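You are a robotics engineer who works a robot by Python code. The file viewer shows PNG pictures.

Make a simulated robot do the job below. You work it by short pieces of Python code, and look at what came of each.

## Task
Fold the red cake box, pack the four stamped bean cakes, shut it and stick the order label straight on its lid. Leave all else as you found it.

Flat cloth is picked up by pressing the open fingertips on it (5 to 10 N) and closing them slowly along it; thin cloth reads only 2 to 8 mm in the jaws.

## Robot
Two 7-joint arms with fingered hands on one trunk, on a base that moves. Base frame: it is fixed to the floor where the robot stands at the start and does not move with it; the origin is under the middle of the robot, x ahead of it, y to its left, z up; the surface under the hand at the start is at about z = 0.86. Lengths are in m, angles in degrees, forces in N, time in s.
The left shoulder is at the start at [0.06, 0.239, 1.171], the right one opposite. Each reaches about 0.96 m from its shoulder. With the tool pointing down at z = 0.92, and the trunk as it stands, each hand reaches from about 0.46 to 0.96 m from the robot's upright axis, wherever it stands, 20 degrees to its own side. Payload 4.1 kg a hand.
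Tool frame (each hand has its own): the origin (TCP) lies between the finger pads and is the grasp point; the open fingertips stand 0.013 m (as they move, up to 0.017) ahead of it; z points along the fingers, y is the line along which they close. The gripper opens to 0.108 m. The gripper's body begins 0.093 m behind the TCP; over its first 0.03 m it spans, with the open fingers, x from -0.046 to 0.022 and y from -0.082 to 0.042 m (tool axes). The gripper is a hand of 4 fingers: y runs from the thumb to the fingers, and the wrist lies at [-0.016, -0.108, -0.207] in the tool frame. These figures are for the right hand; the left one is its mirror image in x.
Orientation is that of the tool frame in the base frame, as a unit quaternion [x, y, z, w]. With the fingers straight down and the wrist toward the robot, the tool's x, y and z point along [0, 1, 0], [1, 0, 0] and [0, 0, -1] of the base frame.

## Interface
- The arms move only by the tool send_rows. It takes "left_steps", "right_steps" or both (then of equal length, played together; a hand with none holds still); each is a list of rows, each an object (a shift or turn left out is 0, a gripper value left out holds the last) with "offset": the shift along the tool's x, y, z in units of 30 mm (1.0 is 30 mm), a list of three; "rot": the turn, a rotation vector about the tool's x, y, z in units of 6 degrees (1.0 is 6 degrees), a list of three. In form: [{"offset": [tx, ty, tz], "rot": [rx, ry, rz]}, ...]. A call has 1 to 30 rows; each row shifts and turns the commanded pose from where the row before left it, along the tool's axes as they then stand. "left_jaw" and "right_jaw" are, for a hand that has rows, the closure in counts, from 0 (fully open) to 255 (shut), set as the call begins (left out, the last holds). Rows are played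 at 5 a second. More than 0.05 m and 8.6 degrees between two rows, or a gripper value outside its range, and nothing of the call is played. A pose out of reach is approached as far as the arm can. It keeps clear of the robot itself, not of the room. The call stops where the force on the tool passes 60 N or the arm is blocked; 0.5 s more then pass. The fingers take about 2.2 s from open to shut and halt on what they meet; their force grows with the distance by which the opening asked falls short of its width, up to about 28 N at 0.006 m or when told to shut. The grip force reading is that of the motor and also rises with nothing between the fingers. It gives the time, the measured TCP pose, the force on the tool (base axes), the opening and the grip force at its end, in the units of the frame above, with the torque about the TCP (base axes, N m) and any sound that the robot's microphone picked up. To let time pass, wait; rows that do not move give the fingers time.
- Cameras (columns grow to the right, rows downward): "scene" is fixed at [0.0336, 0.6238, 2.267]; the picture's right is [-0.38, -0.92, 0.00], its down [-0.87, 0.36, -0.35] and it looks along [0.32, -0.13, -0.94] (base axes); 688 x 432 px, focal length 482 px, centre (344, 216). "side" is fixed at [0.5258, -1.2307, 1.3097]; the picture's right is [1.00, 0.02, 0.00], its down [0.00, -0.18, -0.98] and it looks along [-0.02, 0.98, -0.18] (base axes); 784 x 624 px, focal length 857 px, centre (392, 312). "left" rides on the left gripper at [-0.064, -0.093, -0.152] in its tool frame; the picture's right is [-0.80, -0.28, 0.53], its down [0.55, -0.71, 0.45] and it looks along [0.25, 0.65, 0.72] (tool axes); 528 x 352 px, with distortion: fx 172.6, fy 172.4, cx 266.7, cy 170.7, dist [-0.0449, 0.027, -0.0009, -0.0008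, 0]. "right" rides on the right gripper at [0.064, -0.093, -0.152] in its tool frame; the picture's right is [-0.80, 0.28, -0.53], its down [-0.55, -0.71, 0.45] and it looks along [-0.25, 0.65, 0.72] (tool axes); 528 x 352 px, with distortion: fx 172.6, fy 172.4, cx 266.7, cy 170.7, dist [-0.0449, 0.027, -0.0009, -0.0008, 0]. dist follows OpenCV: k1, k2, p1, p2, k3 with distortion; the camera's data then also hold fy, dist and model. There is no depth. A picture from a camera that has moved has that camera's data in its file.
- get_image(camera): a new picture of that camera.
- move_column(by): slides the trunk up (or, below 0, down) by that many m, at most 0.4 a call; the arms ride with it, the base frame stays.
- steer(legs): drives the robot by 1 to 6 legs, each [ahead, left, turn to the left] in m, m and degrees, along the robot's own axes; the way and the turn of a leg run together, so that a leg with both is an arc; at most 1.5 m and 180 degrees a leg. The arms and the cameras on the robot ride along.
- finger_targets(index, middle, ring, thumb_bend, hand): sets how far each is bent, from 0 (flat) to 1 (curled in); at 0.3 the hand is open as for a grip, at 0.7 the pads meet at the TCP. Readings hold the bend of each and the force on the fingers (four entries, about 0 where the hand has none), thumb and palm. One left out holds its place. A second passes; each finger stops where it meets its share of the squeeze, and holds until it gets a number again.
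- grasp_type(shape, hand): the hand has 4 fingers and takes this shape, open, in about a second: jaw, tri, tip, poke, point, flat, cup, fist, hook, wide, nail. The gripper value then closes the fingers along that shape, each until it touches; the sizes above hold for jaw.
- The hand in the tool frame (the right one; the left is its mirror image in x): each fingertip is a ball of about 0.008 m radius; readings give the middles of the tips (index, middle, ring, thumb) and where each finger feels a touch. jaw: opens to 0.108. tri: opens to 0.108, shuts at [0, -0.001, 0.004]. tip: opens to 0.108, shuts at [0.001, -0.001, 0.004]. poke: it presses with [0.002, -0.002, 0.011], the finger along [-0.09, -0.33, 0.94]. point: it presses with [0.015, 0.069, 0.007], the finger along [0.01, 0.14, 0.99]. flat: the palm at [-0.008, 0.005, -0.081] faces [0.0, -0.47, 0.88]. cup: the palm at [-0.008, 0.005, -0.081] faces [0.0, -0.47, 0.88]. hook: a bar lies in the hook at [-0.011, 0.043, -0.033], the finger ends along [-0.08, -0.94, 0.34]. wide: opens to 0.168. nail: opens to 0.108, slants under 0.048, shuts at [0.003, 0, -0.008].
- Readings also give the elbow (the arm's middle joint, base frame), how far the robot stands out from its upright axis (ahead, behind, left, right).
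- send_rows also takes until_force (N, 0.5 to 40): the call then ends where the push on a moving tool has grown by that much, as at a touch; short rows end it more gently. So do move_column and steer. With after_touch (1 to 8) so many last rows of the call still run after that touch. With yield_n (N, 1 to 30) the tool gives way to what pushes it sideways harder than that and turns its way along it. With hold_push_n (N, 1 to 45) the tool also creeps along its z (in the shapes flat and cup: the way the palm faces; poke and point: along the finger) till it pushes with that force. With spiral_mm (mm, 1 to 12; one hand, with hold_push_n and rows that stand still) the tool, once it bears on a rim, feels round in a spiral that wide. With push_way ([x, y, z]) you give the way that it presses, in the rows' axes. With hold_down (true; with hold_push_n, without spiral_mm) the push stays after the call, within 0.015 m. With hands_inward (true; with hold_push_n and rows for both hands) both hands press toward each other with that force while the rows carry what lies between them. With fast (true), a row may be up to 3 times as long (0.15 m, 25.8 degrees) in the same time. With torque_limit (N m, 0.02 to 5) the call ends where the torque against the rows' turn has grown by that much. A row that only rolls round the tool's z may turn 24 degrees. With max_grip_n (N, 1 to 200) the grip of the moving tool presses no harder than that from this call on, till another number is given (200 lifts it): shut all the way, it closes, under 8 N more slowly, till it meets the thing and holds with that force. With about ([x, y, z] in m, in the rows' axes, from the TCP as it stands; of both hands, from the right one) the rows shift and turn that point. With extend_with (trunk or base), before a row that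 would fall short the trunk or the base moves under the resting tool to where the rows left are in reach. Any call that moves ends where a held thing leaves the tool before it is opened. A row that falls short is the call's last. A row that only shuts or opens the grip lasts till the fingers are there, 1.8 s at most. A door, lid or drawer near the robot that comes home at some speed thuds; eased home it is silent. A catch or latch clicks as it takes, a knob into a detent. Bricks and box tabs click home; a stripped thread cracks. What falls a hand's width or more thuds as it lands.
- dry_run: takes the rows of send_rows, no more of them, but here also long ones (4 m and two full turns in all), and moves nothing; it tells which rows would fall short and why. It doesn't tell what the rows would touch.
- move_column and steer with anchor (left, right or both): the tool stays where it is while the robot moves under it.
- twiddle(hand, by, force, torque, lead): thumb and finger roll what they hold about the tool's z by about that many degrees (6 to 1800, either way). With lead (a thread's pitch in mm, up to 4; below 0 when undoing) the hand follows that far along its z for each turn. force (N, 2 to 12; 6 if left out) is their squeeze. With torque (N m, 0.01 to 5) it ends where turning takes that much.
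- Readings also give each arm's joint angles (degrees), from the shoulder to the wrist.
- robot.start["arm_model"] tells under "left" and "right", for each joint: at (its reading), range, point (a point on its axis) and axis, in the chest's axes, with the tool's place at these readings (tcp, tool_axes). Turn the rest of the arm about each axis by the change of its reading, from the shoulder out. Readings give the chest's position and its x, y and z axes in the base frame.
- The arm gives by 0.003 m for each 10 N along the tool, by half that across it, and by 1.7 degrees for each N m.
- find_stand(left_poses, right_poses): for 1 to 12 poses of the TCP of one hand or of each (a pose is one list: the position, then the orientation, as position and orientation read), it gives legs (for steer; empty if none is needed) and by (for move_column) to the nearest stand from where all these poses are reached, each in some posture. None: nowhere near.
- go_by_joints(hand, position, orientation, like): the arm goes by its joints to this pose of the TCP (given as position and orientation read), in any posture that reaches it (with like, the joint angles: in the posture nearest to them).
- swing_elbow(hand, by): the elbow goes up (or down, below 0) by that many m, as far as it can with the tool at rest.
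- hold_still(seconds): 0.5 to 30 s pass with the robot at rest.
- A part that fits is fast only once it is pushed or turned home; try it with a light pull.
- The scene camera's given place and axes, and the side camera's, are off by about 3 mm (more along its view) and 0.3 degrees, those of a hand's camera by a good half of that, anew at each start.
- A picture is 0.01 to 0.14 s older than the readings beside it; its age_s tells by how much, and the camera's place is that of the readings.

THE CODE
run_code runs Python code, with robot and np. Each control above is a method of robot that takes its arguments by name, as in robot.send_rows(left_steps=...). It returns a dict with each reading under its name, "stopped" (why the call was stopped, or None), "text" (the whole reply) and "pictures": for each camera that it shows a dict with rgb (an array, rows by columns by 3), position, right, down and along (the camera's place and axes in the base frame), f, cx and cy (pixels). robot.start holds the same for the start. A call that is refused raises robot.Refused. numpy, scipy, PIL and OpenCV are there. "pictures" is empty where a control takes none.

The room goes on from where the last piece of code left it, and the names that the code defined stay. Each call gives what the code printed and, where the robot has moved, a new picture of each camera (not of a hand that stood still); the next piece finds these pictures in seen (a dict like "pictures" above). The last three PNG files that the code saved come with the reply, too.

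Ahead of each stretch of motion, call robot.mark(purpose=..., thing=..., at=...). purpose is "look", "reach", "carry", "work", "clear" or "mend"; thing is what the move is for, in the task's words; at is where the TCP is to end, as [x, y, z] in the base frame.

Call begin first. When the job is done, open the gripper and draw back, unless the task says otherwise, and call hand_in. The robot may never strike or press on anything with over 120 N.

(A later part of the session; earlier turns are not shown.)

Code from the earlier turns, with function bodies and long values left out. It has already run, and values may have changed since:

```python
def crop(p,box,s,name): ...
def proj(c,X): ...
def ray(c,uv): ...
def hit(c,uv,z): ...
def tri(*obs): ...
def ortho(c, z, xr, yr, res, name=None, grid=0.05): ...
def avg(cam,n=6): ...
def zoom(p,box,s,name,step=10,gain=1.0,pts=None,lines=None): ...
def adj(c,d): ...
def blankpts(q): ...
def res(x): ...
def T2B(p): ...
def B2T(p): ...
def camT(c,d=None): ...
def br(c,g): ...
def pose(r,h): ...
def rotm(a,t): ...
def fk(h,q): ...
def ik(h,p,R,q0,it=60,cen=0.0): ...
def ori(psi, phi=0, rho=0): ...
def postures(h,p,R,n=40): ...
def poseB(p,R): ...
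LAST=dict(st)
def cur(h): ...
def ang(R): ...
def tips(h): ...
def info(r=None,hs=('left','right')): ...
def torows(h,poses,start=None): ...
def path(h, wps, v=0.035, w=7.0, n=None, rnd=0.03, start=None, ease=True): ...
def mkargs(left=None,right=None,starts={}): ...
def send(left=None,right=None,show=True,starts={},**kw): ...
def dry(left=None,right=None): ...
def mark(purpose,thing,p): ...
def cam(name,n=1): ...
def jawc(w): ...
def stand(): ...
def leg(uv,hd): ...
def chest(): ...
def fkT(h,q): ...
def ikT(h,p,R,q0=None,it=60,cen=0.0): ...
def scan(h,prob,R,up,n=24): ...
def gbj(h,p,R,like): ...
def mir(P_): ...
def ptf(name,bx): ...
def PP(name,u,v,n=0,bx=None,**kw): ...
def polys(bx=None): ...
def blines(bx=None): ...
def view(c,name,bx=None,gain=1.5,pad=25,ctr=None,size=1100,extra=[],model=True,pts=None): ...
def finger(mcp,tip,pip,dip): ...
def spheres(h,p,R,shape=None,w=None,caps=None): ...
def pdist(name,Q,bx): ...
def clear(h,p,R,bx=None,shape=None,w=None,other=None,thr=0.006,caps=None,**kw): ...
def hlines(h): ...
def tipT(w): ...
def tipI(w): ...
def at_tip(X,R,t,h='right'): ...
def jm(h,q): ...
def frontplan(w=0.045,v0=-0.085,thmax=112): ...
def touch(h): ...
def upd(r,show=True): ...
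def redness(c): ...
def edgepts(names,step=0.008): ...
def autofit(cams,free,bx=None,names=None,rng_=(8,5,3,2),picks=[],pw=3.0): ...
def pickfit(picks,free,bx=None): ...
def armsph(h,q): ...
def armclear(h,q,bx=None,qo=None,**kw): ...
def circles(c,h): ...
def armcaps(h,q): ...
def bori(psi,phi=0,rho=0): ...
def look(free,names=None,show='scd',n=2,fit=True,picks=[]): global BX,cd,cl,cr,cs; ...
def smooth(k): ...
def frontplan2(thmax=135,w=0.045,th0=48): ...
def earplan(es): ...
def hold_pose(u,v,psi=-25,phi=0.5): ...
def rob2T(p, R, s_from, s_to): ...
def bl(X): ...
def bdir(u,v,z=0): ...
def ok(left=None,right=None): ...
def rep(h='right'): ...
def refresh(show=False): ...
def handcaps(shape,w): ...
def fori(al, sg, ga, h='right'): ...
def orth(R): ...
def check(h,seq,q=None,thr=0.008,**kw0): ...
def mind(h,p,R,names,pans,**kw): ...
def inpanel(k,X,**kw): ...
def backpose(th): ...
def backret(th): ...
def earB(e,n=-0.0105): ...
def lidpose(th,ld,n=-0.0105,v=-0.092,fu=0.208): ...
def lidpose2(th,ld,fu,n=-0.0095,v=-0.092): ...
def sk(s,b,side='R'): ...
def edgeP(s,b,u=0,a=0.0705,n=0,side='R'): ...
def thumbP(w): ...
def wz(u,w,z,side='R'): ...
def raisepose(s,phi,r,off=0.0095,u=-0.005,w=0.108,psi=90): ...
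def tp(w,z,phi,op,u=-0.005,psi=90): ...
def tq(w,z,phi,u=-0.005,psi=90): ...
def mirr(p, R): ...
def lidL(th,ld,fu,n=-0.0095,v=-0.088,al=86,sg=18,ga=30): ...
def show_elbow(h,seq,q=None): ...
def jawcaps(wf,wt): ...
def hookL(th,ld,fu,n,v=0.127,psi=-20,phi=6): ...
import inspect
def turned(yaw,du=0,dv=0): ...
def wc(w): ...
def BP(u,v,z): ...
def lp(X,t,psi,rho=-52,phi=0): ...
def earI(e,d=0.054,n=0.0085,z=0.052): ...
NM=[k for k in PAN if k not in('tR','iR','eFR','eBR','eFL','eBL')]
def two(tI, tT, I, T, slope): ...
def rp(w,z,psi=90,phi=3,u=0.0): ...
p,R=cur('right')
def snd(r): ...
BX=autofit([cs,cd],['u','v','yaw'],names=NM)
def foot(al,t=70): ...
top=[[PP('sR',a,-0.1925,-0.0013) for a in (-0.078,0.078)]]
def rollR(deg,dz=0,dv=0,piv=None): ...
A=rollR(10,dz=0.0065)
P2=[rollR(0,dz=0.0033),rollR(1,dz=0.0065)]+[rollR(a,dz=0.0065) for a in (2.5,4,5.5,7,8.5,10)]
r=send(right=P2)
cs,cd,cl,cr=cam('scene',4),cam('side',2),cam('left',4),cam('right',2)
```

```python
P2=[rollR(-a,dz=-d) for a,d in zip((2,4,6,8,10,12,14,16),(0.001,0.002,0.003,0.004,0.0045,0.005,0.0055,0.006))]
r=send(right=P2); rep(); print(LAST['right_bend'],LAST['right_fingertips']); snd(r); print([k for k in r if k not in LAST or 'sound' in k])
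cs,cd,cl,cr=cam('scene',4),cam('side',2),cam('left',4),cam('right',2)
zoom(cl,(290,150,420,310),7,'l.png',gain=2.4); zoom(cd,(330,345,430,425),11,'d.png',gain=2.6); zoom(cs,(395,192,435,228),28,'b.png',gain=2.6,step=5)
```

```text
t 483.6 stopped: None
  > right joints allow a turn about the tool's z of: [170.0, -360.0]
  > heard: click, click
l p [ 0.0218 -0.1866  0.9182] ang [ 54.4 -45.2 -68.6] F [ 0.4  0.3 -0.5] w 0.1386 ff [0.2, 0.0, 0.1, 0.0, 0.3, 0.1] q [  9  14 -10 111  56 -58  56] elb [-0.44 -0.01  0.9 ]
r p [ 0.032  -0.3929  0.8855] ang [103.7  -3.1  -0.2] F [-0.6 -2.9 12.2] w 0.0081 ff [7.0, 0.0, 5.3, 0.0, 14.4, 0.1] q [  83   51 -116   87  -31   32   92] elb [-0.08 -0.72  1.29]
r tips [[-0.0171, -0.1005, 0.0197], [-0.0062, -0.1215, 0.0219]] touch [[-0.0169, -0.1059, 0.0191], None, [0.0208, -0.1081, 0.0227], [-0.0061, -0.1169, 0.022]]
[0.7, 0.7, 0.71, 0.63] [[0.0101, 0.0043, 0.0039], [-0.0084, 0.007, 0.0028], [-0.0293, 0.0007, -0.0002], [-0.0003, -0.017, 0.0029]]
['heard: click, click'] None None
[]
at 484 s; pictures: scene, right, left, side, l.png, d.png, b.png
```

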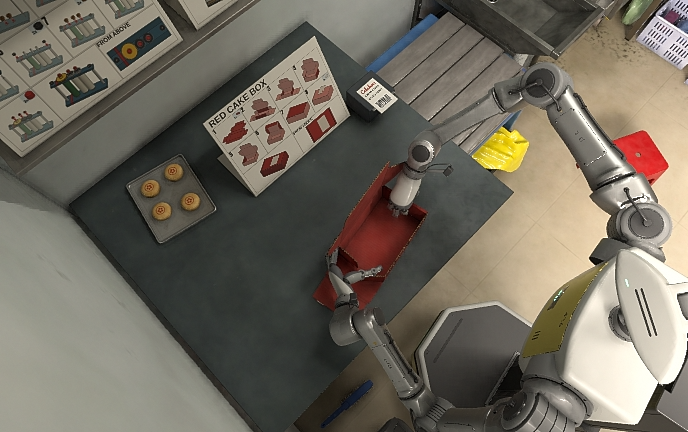

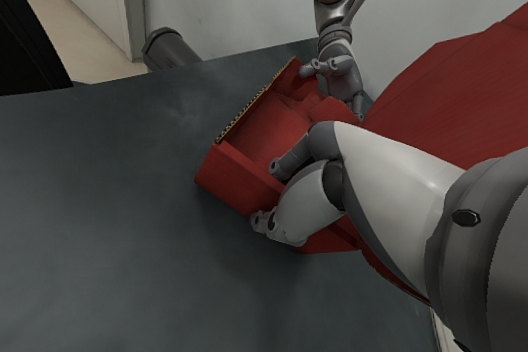

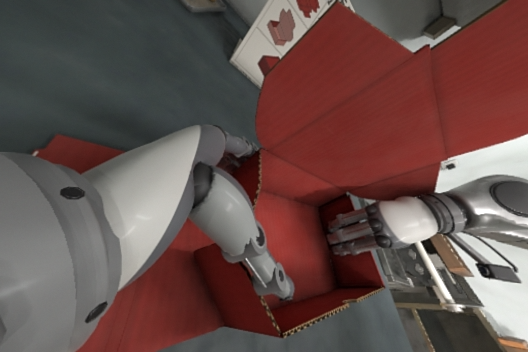

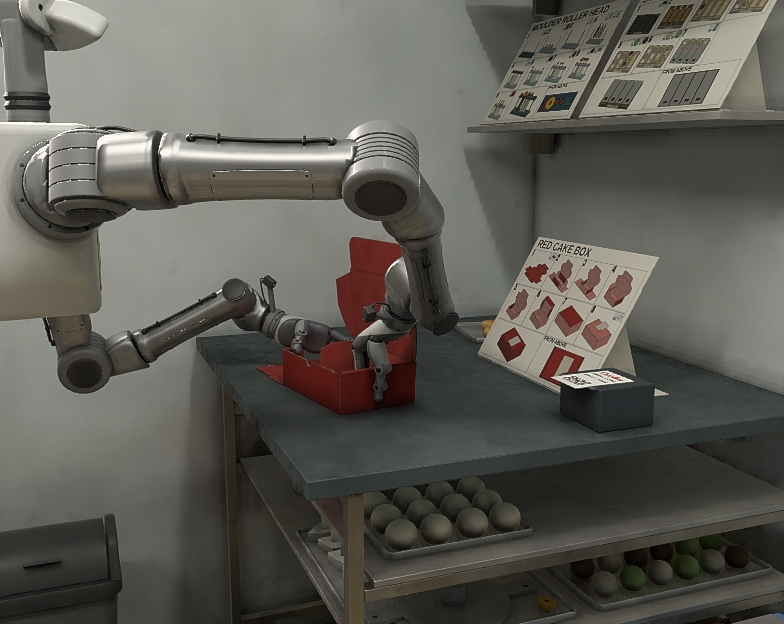

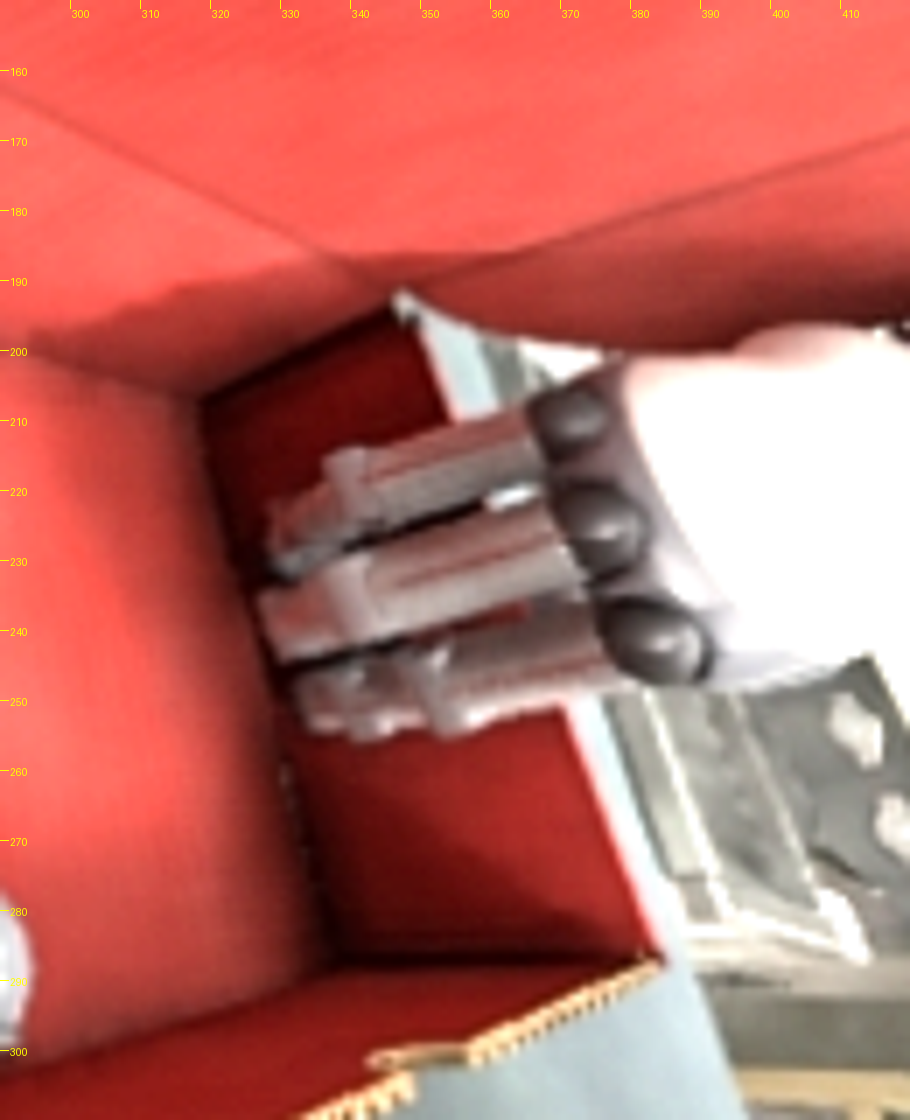

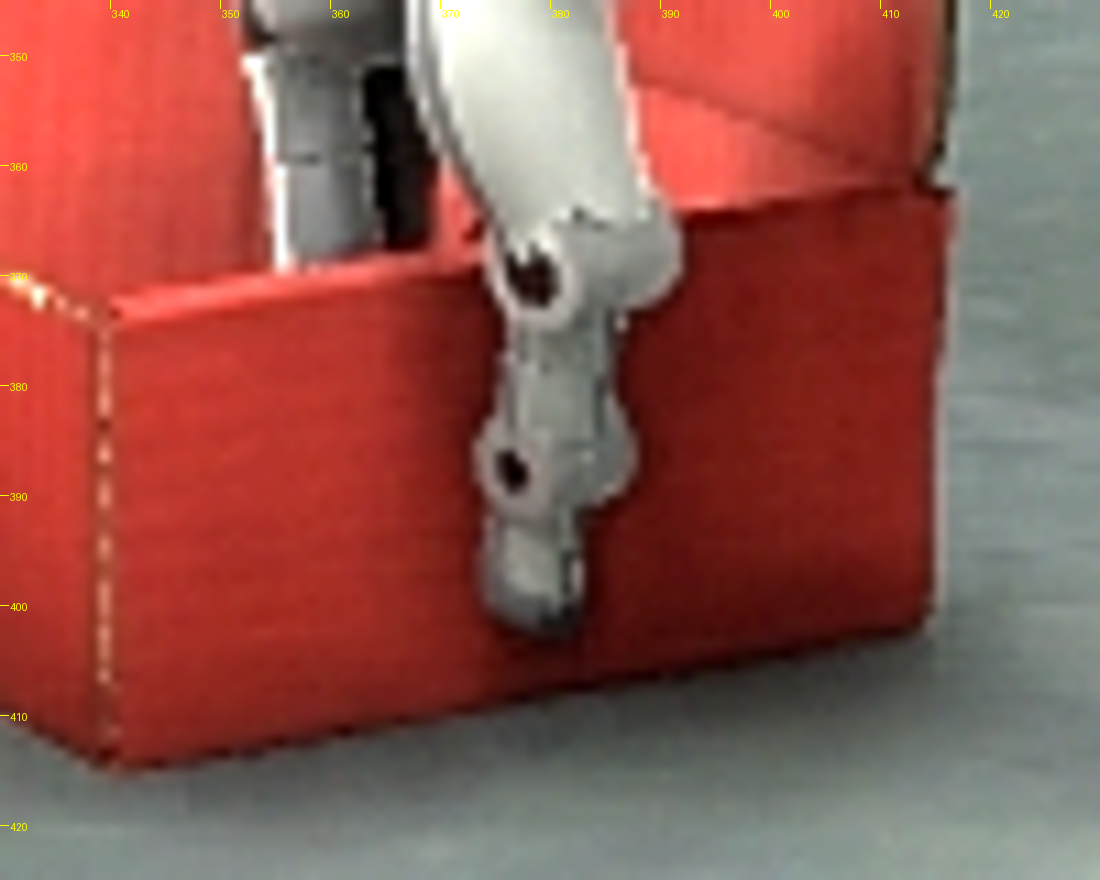

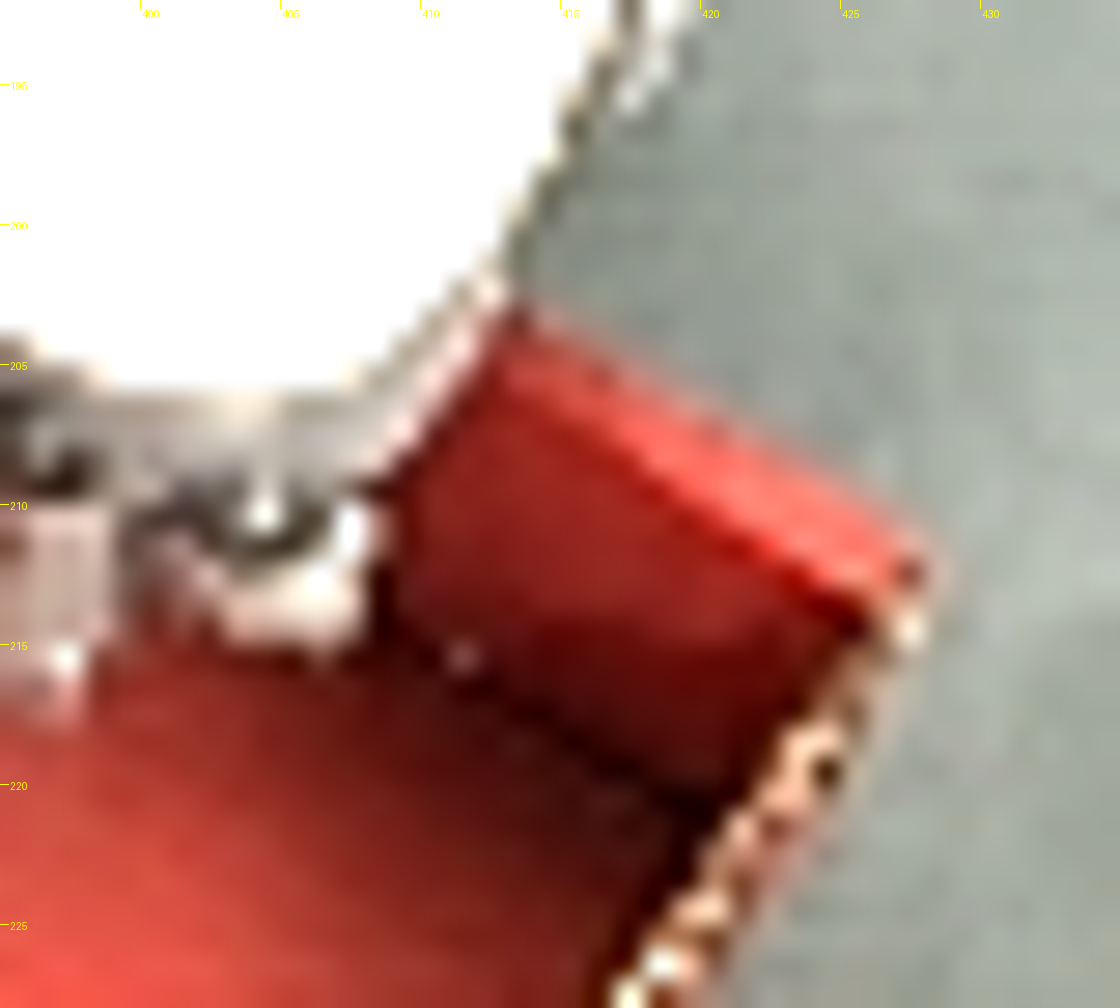

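```python
BX.update(u=0.0150,v=-0.2865,sR=90,tR=90,iR=90,eFR=90,eBR=90,front=88.5,back=86,lid=10.5,eFL=62,eBL=80)
cs,cd,cl,cr=cam('scene',3),cam('side',3),cam('left',3),cam('right',3)
BX=autofit([cs,cd,cl,cr],['u','v','yaw'],names=NM+['iR','tR']); rep(); print(bl(tips('left')).round(4))
p,R=cur('left'); O=(p+bdir(0.001,0.048,0.010),R)
tI4=(-0.008,0.0505,0.005); tT4=(0.006,-0.0505,0.003)
E0=two(tI4,tT4,(0.050,0.170,0.053),(-0.051,0.172,0.047),36)
pr,Rr=cur('right'); PR=[(pr+[0,0,0.0015],Rr),(pr+[0,0,0.003],Rr)]
P1=path('left',[O],n=3,ease=False)
if ok(left=P1+path('left',[E0],n=7,start=O)):
    mark('reach','left ears of the cake box',E0[0])
    r=send(left=P1,right=PR,show=False)
    r=send(left=path('left',[E0],n=7)+[E0],left_jaw=wc(0.085),max_grip_n=20); print(LAST['left_fingertips'],LAST['left_width'])
    BX.update(eFL=68)
    cs,cd,cl,cr=cam('scene',2),cam('side',2),cam('left',2),cam('right',2)
    view(cl,'l.png',pts=tips('left')); view(cs,'s.png',pts=tips('left'))
```

```text
{'u': 0.0204, 'v': -0.2856, 'yaw': 11.3} n 569 med 0.89
r tips [[-0.02, -0.1039, 0.0197], [-0.0088, -0.1247, 0.0219]] touch [[-0.0197, -0.1093, 0.0191], None, [0.018, -0.1109, 0.0227], [-0.0087, -0.1201, 0.022]]
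[[ 0.0991  0.0977  0.0473]
 [ 0.0899  0.1019  0.0296]
 [ 0.0864  0.111   0.0131]
 [-0.0544  0.1042  0.0691]]
t 486.9 stopped: None
  > left joints allow a turn about the tool's z of: [210.0, -120.0]
l p [-0.0151 -0.1147  0.9119] ang [ 19.1  -3.7 -54.2] F [ 0.4 -0.1  0.5] w 0.085 ff [0.1, 0.0, 0.0, 0.0, 0.1, 0.0] q [  4  22 -11 121  43 -60  51] elb [-0.49  0.04  0.91]
r p [ 0.032  -0.3929  0.8859] ang [103.8  -3.   -0.1] F [ 0.2 -1.1  5.4] w 0.0083 ff [6.9, 0.0, 4.9, 0.0, 13.3, 0.0] q [  84   52 -116   88  -31   32   92] elb [-0.07 -0.72  1.29]
[[-0.0089, 0.0487, 0.004], [0.0102, 0.0495, 0.0038], [0.0281, 0.0514, 0.0005], [0.0062, -0.0502, 0.0027]] 0.085
l.png box (131, 0, 528, 339) scale 3.0
s.png box (287, 136, 452, 349) scale 5.0
at 487 s; pictures: scene, left, side, l.png, s.png
```

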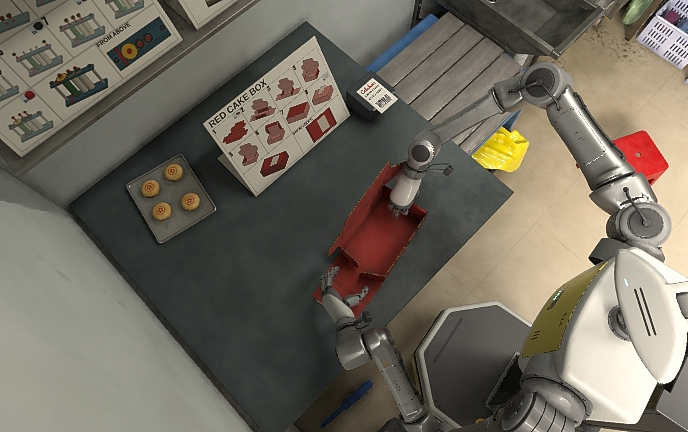

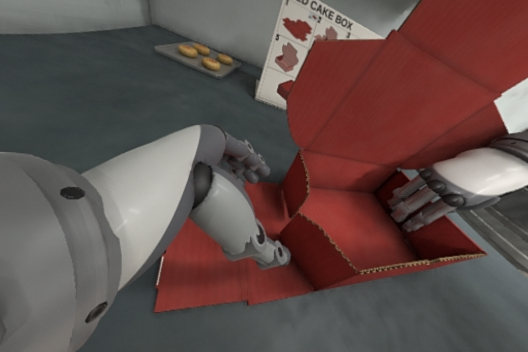

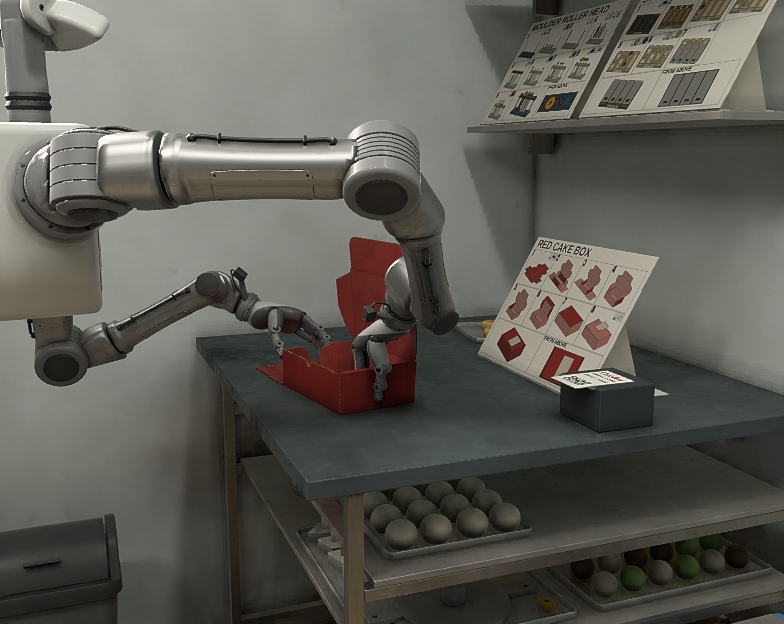

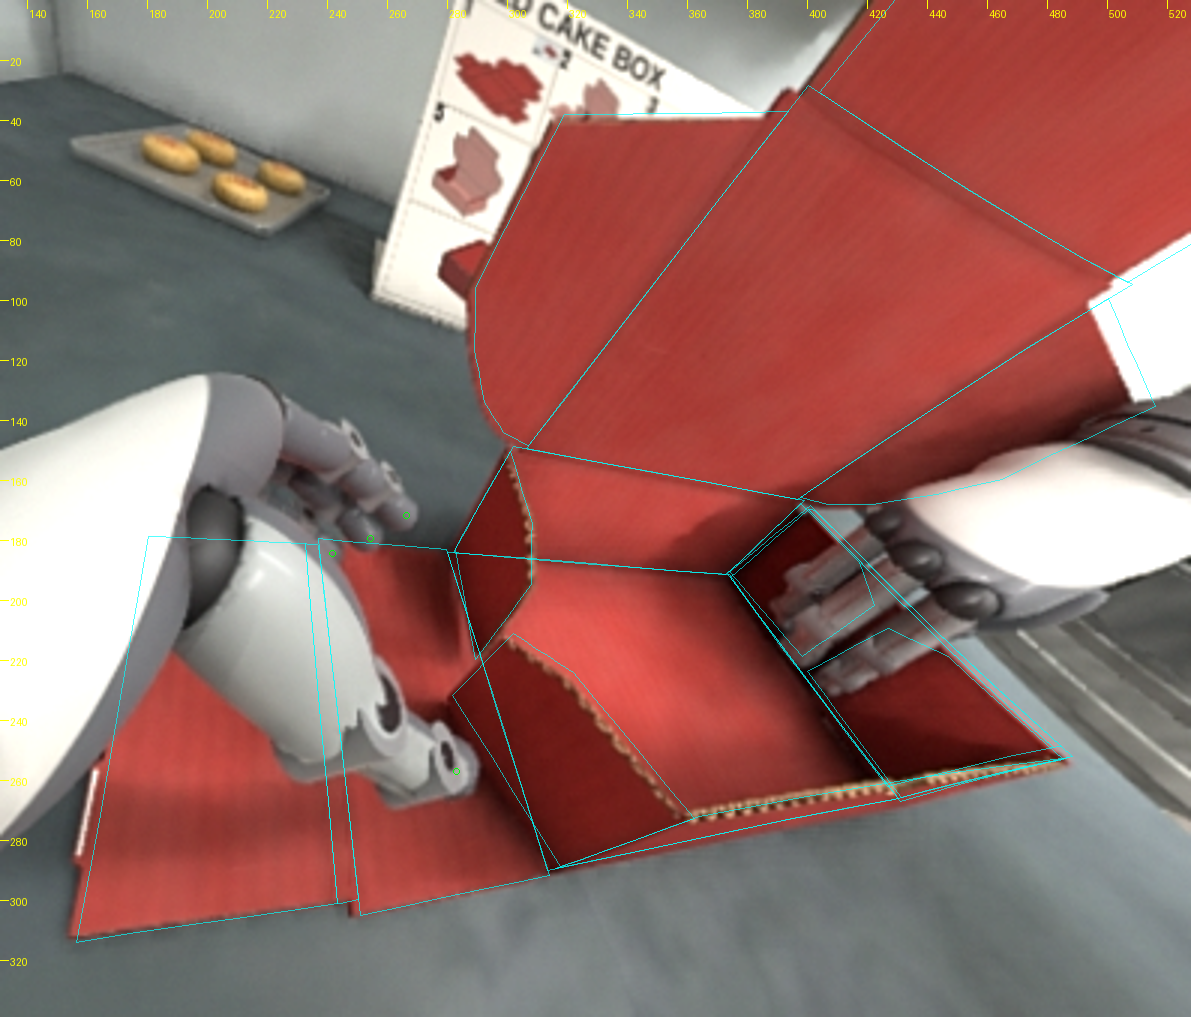

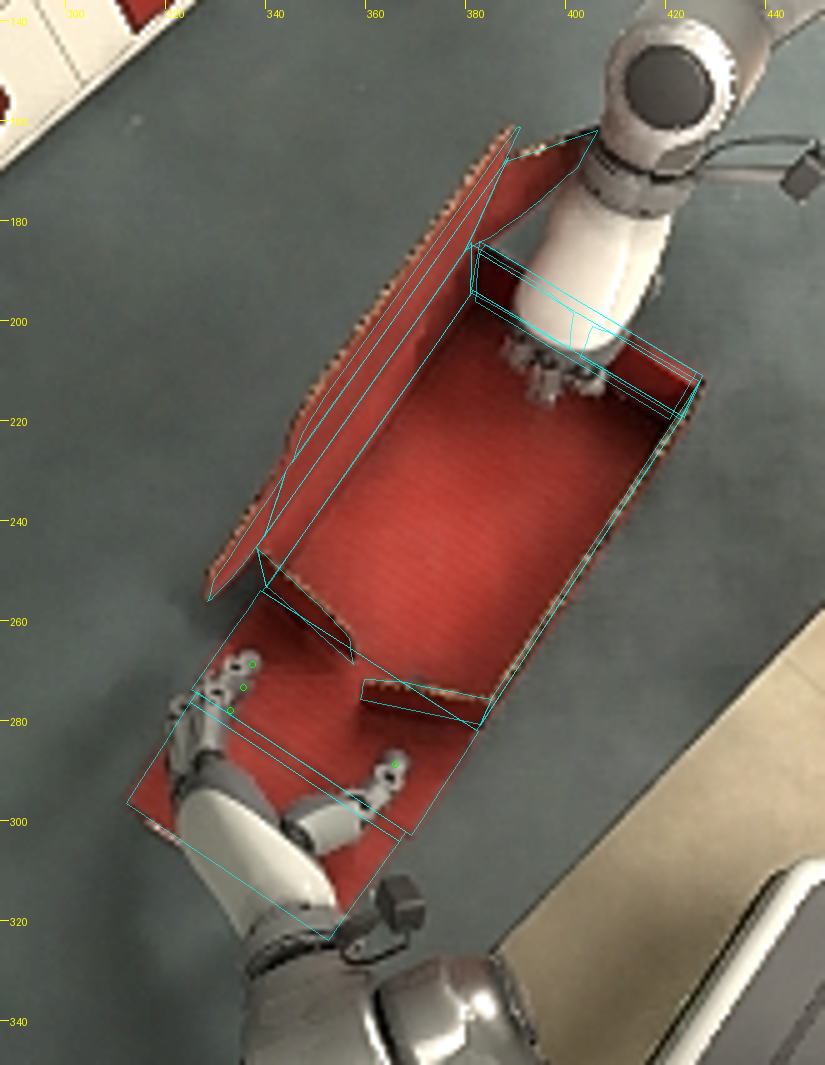

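```python
BX.update(eFL=66,eBL=79,front=89,back=85,lid=10.5); BX0=dict(BX)
def turned(yaw,du=0,dv=0):
    b=dict(BX0); c=np.array([b['u'],b['v']]); r0=rotm([0,0,1],np.radians(b['yaw']))[:2,:2]; r1=rotm([0,0,1],np.radians(yaw))[:2,:2]
    piv=c+r0@np.array([0,-0.115]); c1=piv-r1@np.array([0,-0.115])+[du,dv]; b.update(u=c1[0],v=c1[1],yaw=yaw); return b
def nailL():
    Rw=bori(62,10); Xw=PP('base',-0.004,-0.2828); Xw[2]=0.8697; return mirr(*at_tip(Xw,Rw,tipT(0.045)))
def Lseq():
    N=nailL(); E0=edgeP(0,11,side='L')
    S=[('up',(N[0]+[0,0,0.045],N[1]),{}),('nail',N,{}),('lead',(N[0]+[0,0,0.015]+edgeP(35,110,a=0.06,side='L')-E0,N[1]),sk(35,110,'L'))]
    for s,phi,r_,off in [(13,43,0.0795,0.0087),(52,47,0.066,0.0103),(91,52,0.058,0.0095)]: S.append(((s,phi),mirr(*raisepose(s,phi,r_,off)),sk(s,63,'L')))
    for w,z,phi in [(-0.010,0.056,25),(-0.018,0.037,6),(-0.018,0.02,-5)]: S.append(((phi,),mirr(*tq(w,z,phi)),sk(90,130,'L')))
    return S
for yaw,du,dv in [(11.3,0,0),(2,0,0),(-4,0,-0.02),(-4,-0.02,-0.03)]:
    BX=turned(yaw,du,dv); print('yaw',yaw,round(BX['u'],3),round(BX['v'],3))
    q=LAST['left_joint angles']; prev=cur('left')
    for lab,pr,kw in Lseq():
        for x in path('left',[pr],start=prev,n=5): q,e,pts=ikT('left',*x,q,it=25)
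        prev=pr; print('  ',lab,q.round(0),jm('left',q),'e %.4f'%e,'elb',pts[3].round(2),'wr',pts[5].round(2))
    p,R=cur('right'); Rz=rotm([0,0,1],np.radians(yaw-BX0['yaw'])); c0=np.array([BX0['u'],BX0['v'],0]); c1=np.array([BX['u'],BX['v'],0])
    q,e,pts=ikT('right',c1+Rz@(p-c0),Rz@R); print('   R',q.round(0),e,pts[3].round(2))
BX=dict(BX0)
```

```text
yaw 11.3 0.021 -0.286
   up [ 20.  51. -23. 115.  73. -60. -20.] j4:29 e 0.0000 elb [-0.42  0.19  1.04] wr [-0.1   0.09  1.1 ]
   nail [ 19.  49. -26. 111.  71. -57. -24.] j4:33 e 0.0000 elb [-0.43  0.18  1.03] wr [-0.1   0.09  1.05]
   lead [ 31.  39. -33. 120.  56. -67.  -1.] j4:24 e 0.0000 elb [-0.34  0.13  1.02] wr [-0.07 -0.05  1.14]
   (13, 43) [ 22.  38. -17.  95. 117. -68. -70.] j5:47 e 0.0000 elb [-0.39  0.13  1.  ] wr [-0.05  0.08  0.99]
   (52, 47) [ 23.  37. -16.  99. 118. -65. -67.] j4:45 e 0.0000 elb [-0.38  0.12  0.99] wr [-0.04  0.06  1.02]
   (91, 52) [ 24.  33. -16.  99. 119. -63. -67.] j4:45 e 0.0000 elb [-0.37  0.1   0.98] wr [-0.04  0.03  1.01]
   (25,) [ 34.  41. -33. 109.  95. -59. -43.] j4:35 e 0.0000 elb [-0.33  0.14  1.04] wr [-0.03 -0.02  1.09]
   (6,) [ 41.  40. -45. 109.  79. -65. -29.] j4:35 e 0.0000 elb [-0.29  0.13  1.06] wr [-0.02 -0.08  1.1 ]
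   (-5,) [ 45.  38. -51. 107.  72. -71. -23.] j4:37 e 0.0000 elb [-0.27  0.11  1.07] wr [-0.01 -0.12  1.1 ]
   R [  83.   51. -116.   87.  -31.   32.   92.] 2.8371631898331815e-07 [-0.07 -0.72  1.29]
yaw 2 0.039 -0.283
   up [ 31.  47. -25.  99.  84. -66. -37.] j4:45 e 0.0000 elb [-0.35  0.17  1.06] wr [-0.02  0.1   1.1 ]
   nail [ 30.  44. -26.  95.  83. -64. -42.] j4:49 e 0.0000 elb [-0.36  0.16  1.04] wr [-0.02  0.1   1.05]
   lead [ 37.  38. -32. 109.  69. -67. -16.] j4:35 e 0.0000 elb [-0.3   0.12  1.04] wr [-0.01 -0.04  1.14]
   (13, 43) [ 34.  33. -17.  76. 119. -83. -78.] j6:32 e 0.0000 elb [-0.31  0.1   1.02] wr [0.03 0.09 0.99]
   (52, 47) [ 34.  32. -16.  81. 121. -80. -74.] j6:35 e 0.0000 elb [-0.31  0.1   1.02] wr [0.03 0.07 1.02]
   (91, 52) [ 33.  29. -16.  82. 123. -78. -73.] j6:37 e 0.0000 elb [-0.31  0.08  1.  ] wr [0.03 0.04 1.01]
   (25,) [ 40.  35. -30.  95. 103. -71. -56.] j6:44 e 0.0000 elb [-0.28  0.1   1.05] wr [ 0.03 -0.02  1.09]
   (6,) [ 45.  36. -41.  98.  87. -73. -45.] j6:42 e 0.0000 elb [-0.26  0.1   1.07] wr [ 0.04 -0.07  1.1 ]
   (-5,) [ 48.  34. -48.  97.  79. -75. -39.] j6:40 e 0.0000 elb [-0.24  0.08  1.07] wr [ 0.04 -0.11  1.1 ]
   R [  85.   52. -119.   90.  -31.   24.  100.] 3.716743803269828e-07 [-0.07 -0.72  1.3 ]
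yaw -4 0.051 -0.304
   up [ 39.  42. -27.  89.  87. -70. -45.] j6:45 e 0.0000 elb [-0.3   0.14  1.06] wr [0.04 0.09 1.1 ]
   nail [ 37.  39. -29.  84.  86. -68. -50.] j6:47 e 0.0000 elb [-0.31  0.13  1.05] wr [0.04 0.09 1.05]
   lead [ 42.  35. -34. 101.  74. -68. -24.] j4:43 e 0.0000 elb [-0.27  0.1   1.05] wr [ 0.03 -0.05  1.14]
   (13, 43) [ 42.  28. -19.  62. 118. -90. -83.] j6:25 e 0.0000 elb [-0.26  0.07  1.04] wr [0.08 0.07 0.99]
   (52, 47) [ 41.  28. -18.  69. 121. -87. -78.] j6:28 e 0.0000 elb [-0.26  0.07  1.04] wr [0.08 0.05 1.02]
   (91, 52) [ 40.  25. -17.  71. 123. -85. -77.] j6:30 e 0.0000 elb [-0.26  0.05  1.02] wr [0.08 0.02 1.01]
   (25,) [ 45.  31. -31.  85. 105. -77. -62.] j6:38 e 0.0000 elb [-0.25  0.07  1.06] wr [ 0.07 -0.04  1.09]
   (6,) [ 49.  31. -42.  90.  90. -77. -52.] j6:38 e 0.0000 elb [-0.23  0.07  1.07] wr [ 0.07 -0.09  1.1 ]
   (-5,) [ 51.  29. -49.  90.  81. -78. -47.] j6:37 e 0.0000 elb [-0.22  0.05  1.08] wr [ 0.07 -0.13  1.1 ]
   R [  85.   55. -120.   93.  -31.   20.  104.] 8.347397861458909e-07 [-0.08 -0.74  1.3 ]
yaw -4 0.031 -0.314
   up [ 36.  43. -27.  94.  86. -69. -42.] j6:46 e 0.0000 elb [-0.32  0.15  1.06] wr [0.02 0.08 1.1 ]
   nail [ 34.  41. -29.  90.  85. -67. -46.] j6:48 e 0.0000 elb [-0.32  0.14  1.04] wr [0.02 0.08 1.05]
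   lead [ 40.  35. -34. 106.  72. -68. -21.] j4:38 e 0.0000 elb [-0.28  0.1   1.04] wr [ 0.01 -0.06  1.14]
   (13, 43) [ 39.  30. -20.  70. 119. -87. -80.] j6:28 e 0.0000 elb [-0.28  0.08  1.03] wr [0.06 0.06 0.99]
   (52, 47) [ 38.  29. -18.  76. 121. -85. -76.] j6:30 e 0.0000 elb [-0.28  0.08  1.02] wr [0.06 0.04 1.02]
   (91, 52) [ 37.  26. -18.  78. 123. -82. -75.] j6:33 e 0.0000 elb [-0.28  0.06  1.01] wr [0.06 0.01 1.01]
   (25,) [ 43.  32. -32.  91. 104. -75. -59.] j6:40 e 0.0000 elb [-0.26  0.08  1.05] wr [ 0.05 -0.05  1.09]
   (6,) [ 48.  32. -43.  95.  89. -75. -48.] j6:40 e 0.0000 elb [-0.24  0.08  1.07] wr [ 0.05 -0.1   1.1 ]
   (-5,) [ 50.  30. -50.  95.  80. -77. -43.] j6:38 e 0.0000 elb [-0.23  0.06  1.07] wr [ 0.05 -0.14  1.1 ]
   R [  86.   57. -122.   97.  -33.   18.  105.] 1.9405309940806436e-08 [-0.09 -0.75  1.31]
at 487 s; pictures: none, as the robot has not moved
```

```python
E1=two(tI4,tT4,(0.0505,0.125,0.050),(-0.0505,0.125,0.045),36); E2=two(tI4,tT4,(0.0505,0.078,0.048),(-0.0505,0.078,0.044),36); E3=two(tI4,tT4,(0.0505,0.069,0.048),(-0.0505,0.069,0.044),36)
mark('work','left ears of the cake box',E3[0])
r=send(left=path('left',[E1,E2],v=0.014,ease=False)); print(LAST['left_finger forces'])
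if max(LAST['left_finger forces'])<3:
    r=send(left=path('left',[E3],n=3,ease=False)+[E3]*3,left_jaw=wc(0.106)); rep('left'); print(bl(tips('left')).round(4))
BX.update(eBL=168,eFL=168)
cs,cd,cl,cr=cam('scene',2),cam('side',2),cam('left',2),cam('right',2)
view(cl,'l.png',pts=tips('left')); view(cs,'s.png',pts=tips('left'))
```

```text
t 488.7 stopped: None
  > left joints allow a turn about the tool's z of: [40.0, -70.0]
l p [ 0.0042 -0.205   0.9092] ang [ 21.5  -6.  -53.7] F [-0.3  1.  -0.2] w 0.0821 ff [0.5, 0.1, 0.1, 0.0, 0.7, 0.0] q [  7  13 -20 120  28 -62  58] elb [-0.46 -0.03  0.9 ]
r p [ 0.0319 -0.3929  0.8859] ang [103.8  -3.   -0.1] F [ 0.2 -0.8  5.1] w 0.0083 ff [7.2, 0.0, 4.9, 0.1, 12.8, 0.0] q [  83   52 -116   88  -31   32   92] elb [-0.07 -0.72  1.29]
[0.5, 0.1, 0.1, 0.0, 0.7, 0.0]
t 490.5 stopped: None
  > left joints allow a turn about the tool's z of: [40.0, -70.0]
l p [ 0.0052 -0.2147  0.9092] ang [ 21.9  -6.  -54. ] F [-1.1 -0.4  0.2] w 0.1031 ff [0.0, 1.1, 0.1, 0.0, 0.4, 0.0] q [  7  11 -20 119  26 -62  59] elb [-0.46 -0.04  0.89]
r p [ 0.0319 -0.3929  0.8859] ang [103.8  -3.   -0.1] F [0.2 0.1 4.2] w 0.0084 ff [8.1, 0.0, 4.4, 0.1, 12.5, 0.1] q [  83   52 -116   88  -31   32   92] elb [-0.08 -0.72  1.29]
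l tips [[0.0463, 0.0652, 0.0466], [-0.0446, 0.0663, 0.0426]] touch [None, [0.0685, 0.0902, 0.0414], None, [-0.0512, 0.0572, 0.0412]]
[[ 0.0463  0.0652  0.0466]
 [ 0.0518  0.0794  0.0334]
 [ 0.0573  0.0948  0.0205]
 [-0.0446  0.0663  0.0426]]
l.png box (0, 0, 528, 352) scale 2.0
s.png box (287, 135, 452, 349) scale 5.0
at 491 s; pictures: scene, left, side, l.png, s.png
```

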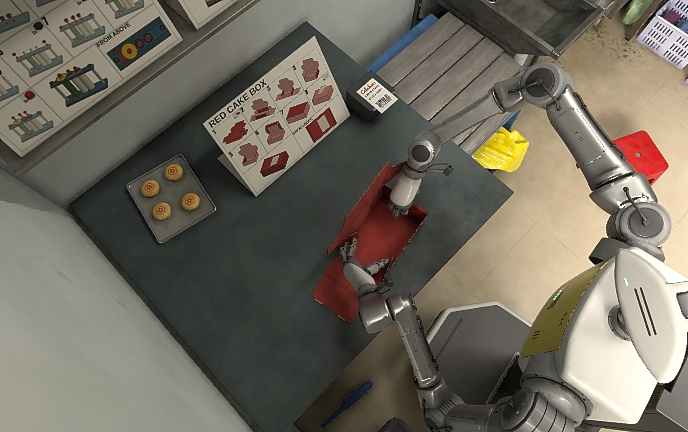

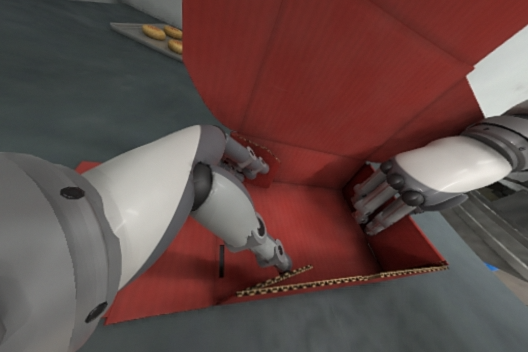

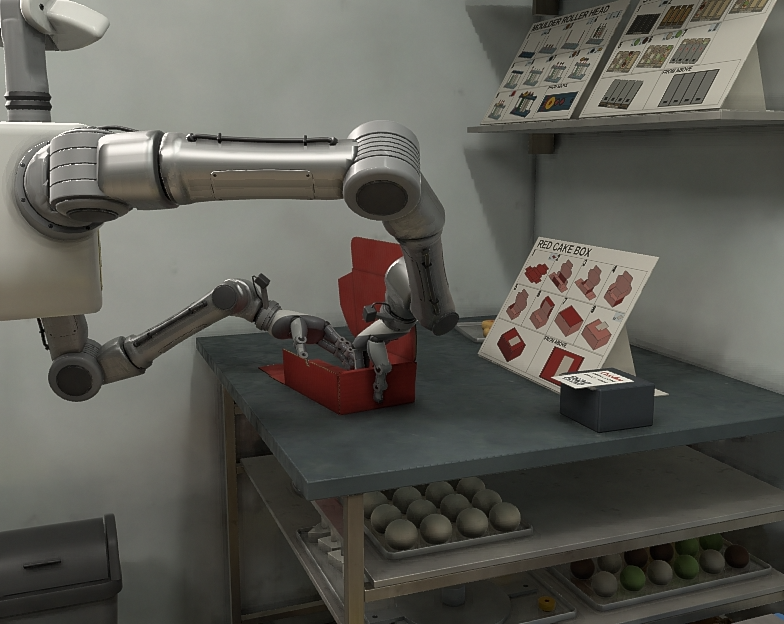

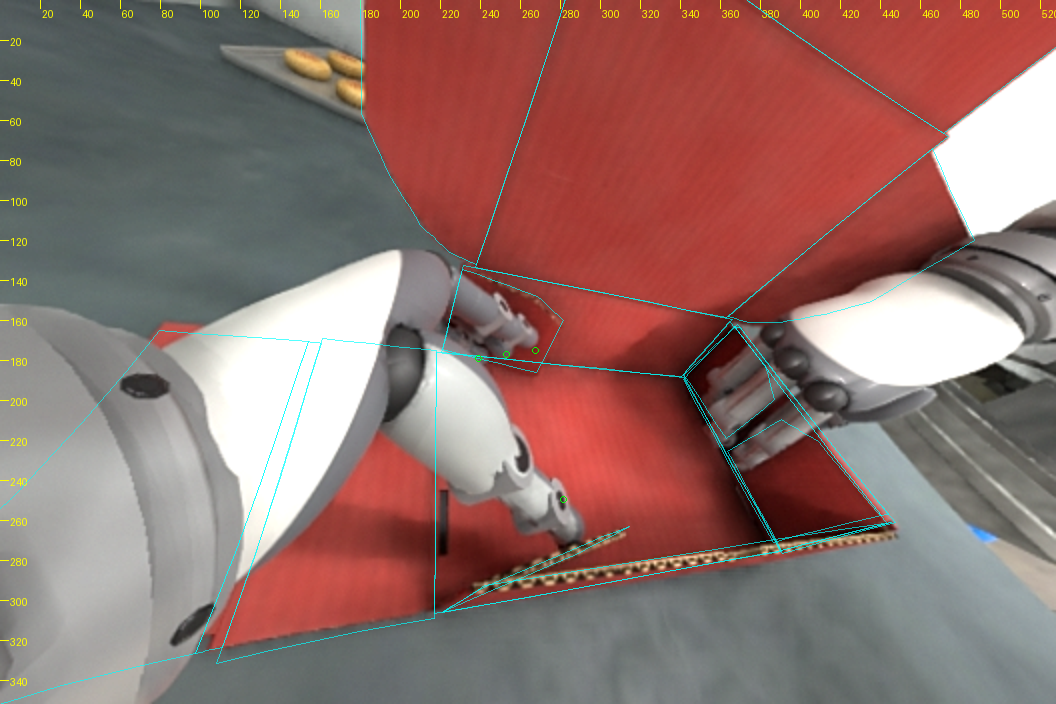

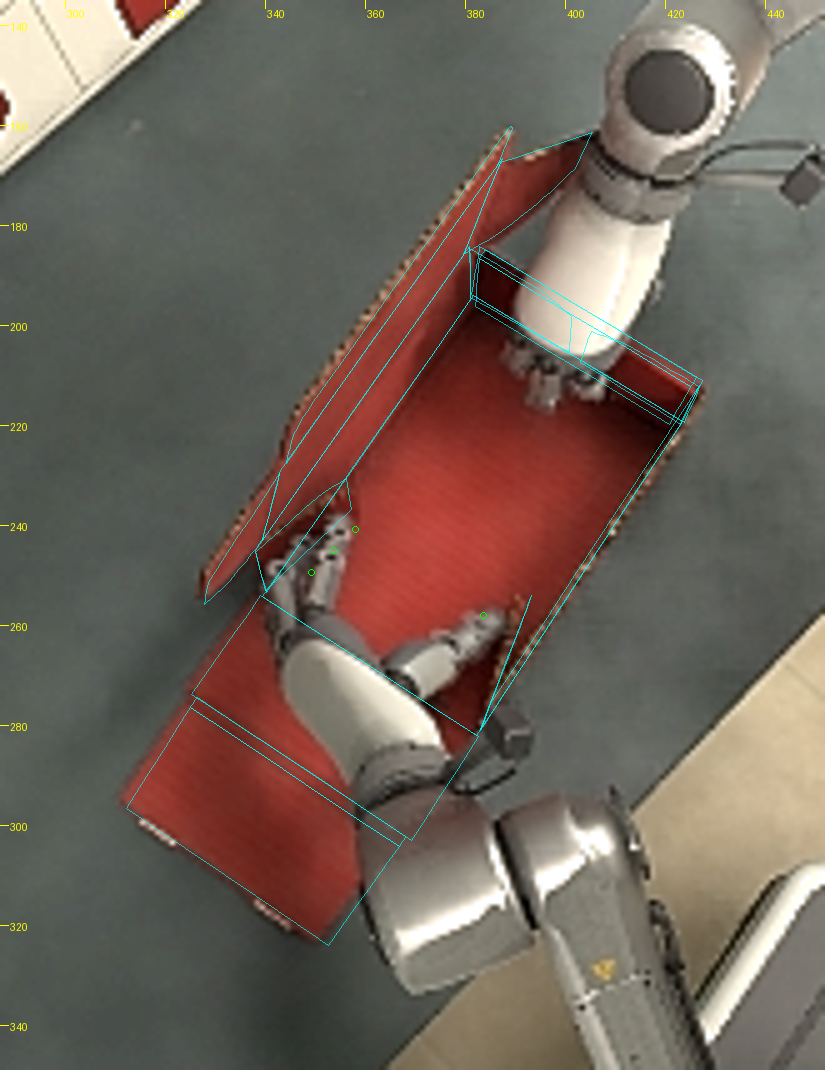

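```python
BX.update(eBL=88,eFL=88)
N=nailL(); p,R=cur('left')
W=[(p+bdir(0,0.085,0.008),R),(N[0]+[0,0,0.045],N[1])]
P_=path('left',W,v=0.028,w=7,rnd=0.03); print(len(P_))
for pr in P_[3::2]: print(bl(pr[0]).round(3),clear('left',*pr,thr=0.015,shape='jaw',w=0.108))
if ok(left=P_):
    mark('reach','left side wall of the cake box',N[0])
    r=send(left=P_,show=False); print(r['stopped'])
    r=upd(robot.grasp_type(shape='nail',hand='left'),False)
    r=send(left=path('left',[(N[0]+[0,0,0.007],N[1])],n=8),left_jaw=jawc(0.045))
    cs,cd,cl,cr=cam('scene',3),cam('side',3),cam('left',3),cam('right',3)
    refresh(True); print(LAST['left_fingertips'])
    for cams in ([cs,cd],[cl],[cr]): b=autofit(cams,['u','v','yaw'],names=['base','sL','iL','sR','iR','front'])
    view(cl,'l.png',pts=tips('left')); view(cs,'s.png',pts=tips('left')); rep('left')
```

```text
16
[-0.     0.159  0.055] | other i3-r1 207
[0.001 0.177 0.054] | other i3-r1 214
[0.003 0.193 0.054] | other i3-m1 218
[0.005 0.21  0.053] | other i3-m1 222
[0.007 0.226 0.052] | other i3-m1 228
[0.009 0.242 0.051] | other i3-m1 235
[0.01  0.255 0.05 ] | other i3-m1 242
None
t 498.6 stopped: None
  > left joints allow a turn about the tool's z of: [180.0, -140.0]
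l p [-0.0214 -0.0347  0.8744] ang [-50.8   9.8  -0.1] F [-0.3  0.2 -0.9] w 0.0437 ff [0.0, 0.0, 0.0, 0.1, 0.0, 0.0] q [ 19  50 -26 113  71 -57 -22] elb [-0.43  0.18  1.03]
r p [ 0.032  -0.3927  0.8857] ang [103.8  -3.1   0. ] F [-0.3 -1.1  4.8] w 0.0087 ff [7.5, 0.1, 4.7, 0.0, 12.8, 0.0] q [  83   52 -116   88  -31   32   92] elb [-0.08 -0.72  1.29]
t 499.1 stopped: None
l p [-0.0214 -0.0346  0.8745] ang [-50.8   9.8  -0.1] F [-0.5 -1.  -0.3] w 0.0444 ff [0.1, 0.1, 0.1, 0.0, 0.0, 0.0] q [ 19  50 -26 113  71 -57 -22] elb [-0.43  0.18  1.03]
r p [ 0.032  -0.3927  0.8857] ang [103.8  -3.1   0. ] F [-0.8 -0.9  4.6] w 0.0087 ff [7.6, 0.0, 4.5, 0.1, 12.9, 0.0] q [  83   52 -116   88  -31   32   92] elb [-0.08 -0.72  1.29]
[[-0.0001, 0.0297, -0.0079], [0.0096, -0.004, -0.0512], [0.0268, -0.0075, -0.06], [0.002, -0.031, -0.009]]
{'u': 0.0189, 'v': -0.2904, 'yaw': 9.5} n 265 med 0.63
{'u': 0.0204, 'v': -0.2853, 'yaw': 9.7} n 105 med 0.15
{'u': 0.0171, 'v': -0.2861, 'yaw': 9.8} n 74 med 0.2
l.png box (0, 0, 379, 249) scale 3.0
s.png box (287, 135, 452, 349) scale 5.0
l tips [[0.0214, 0.2296, 0.0258], [-0.0048, 0.2836, 0.0165]] touch []
at 499 s; pictures: scene, left, side, l.png, s.png
```

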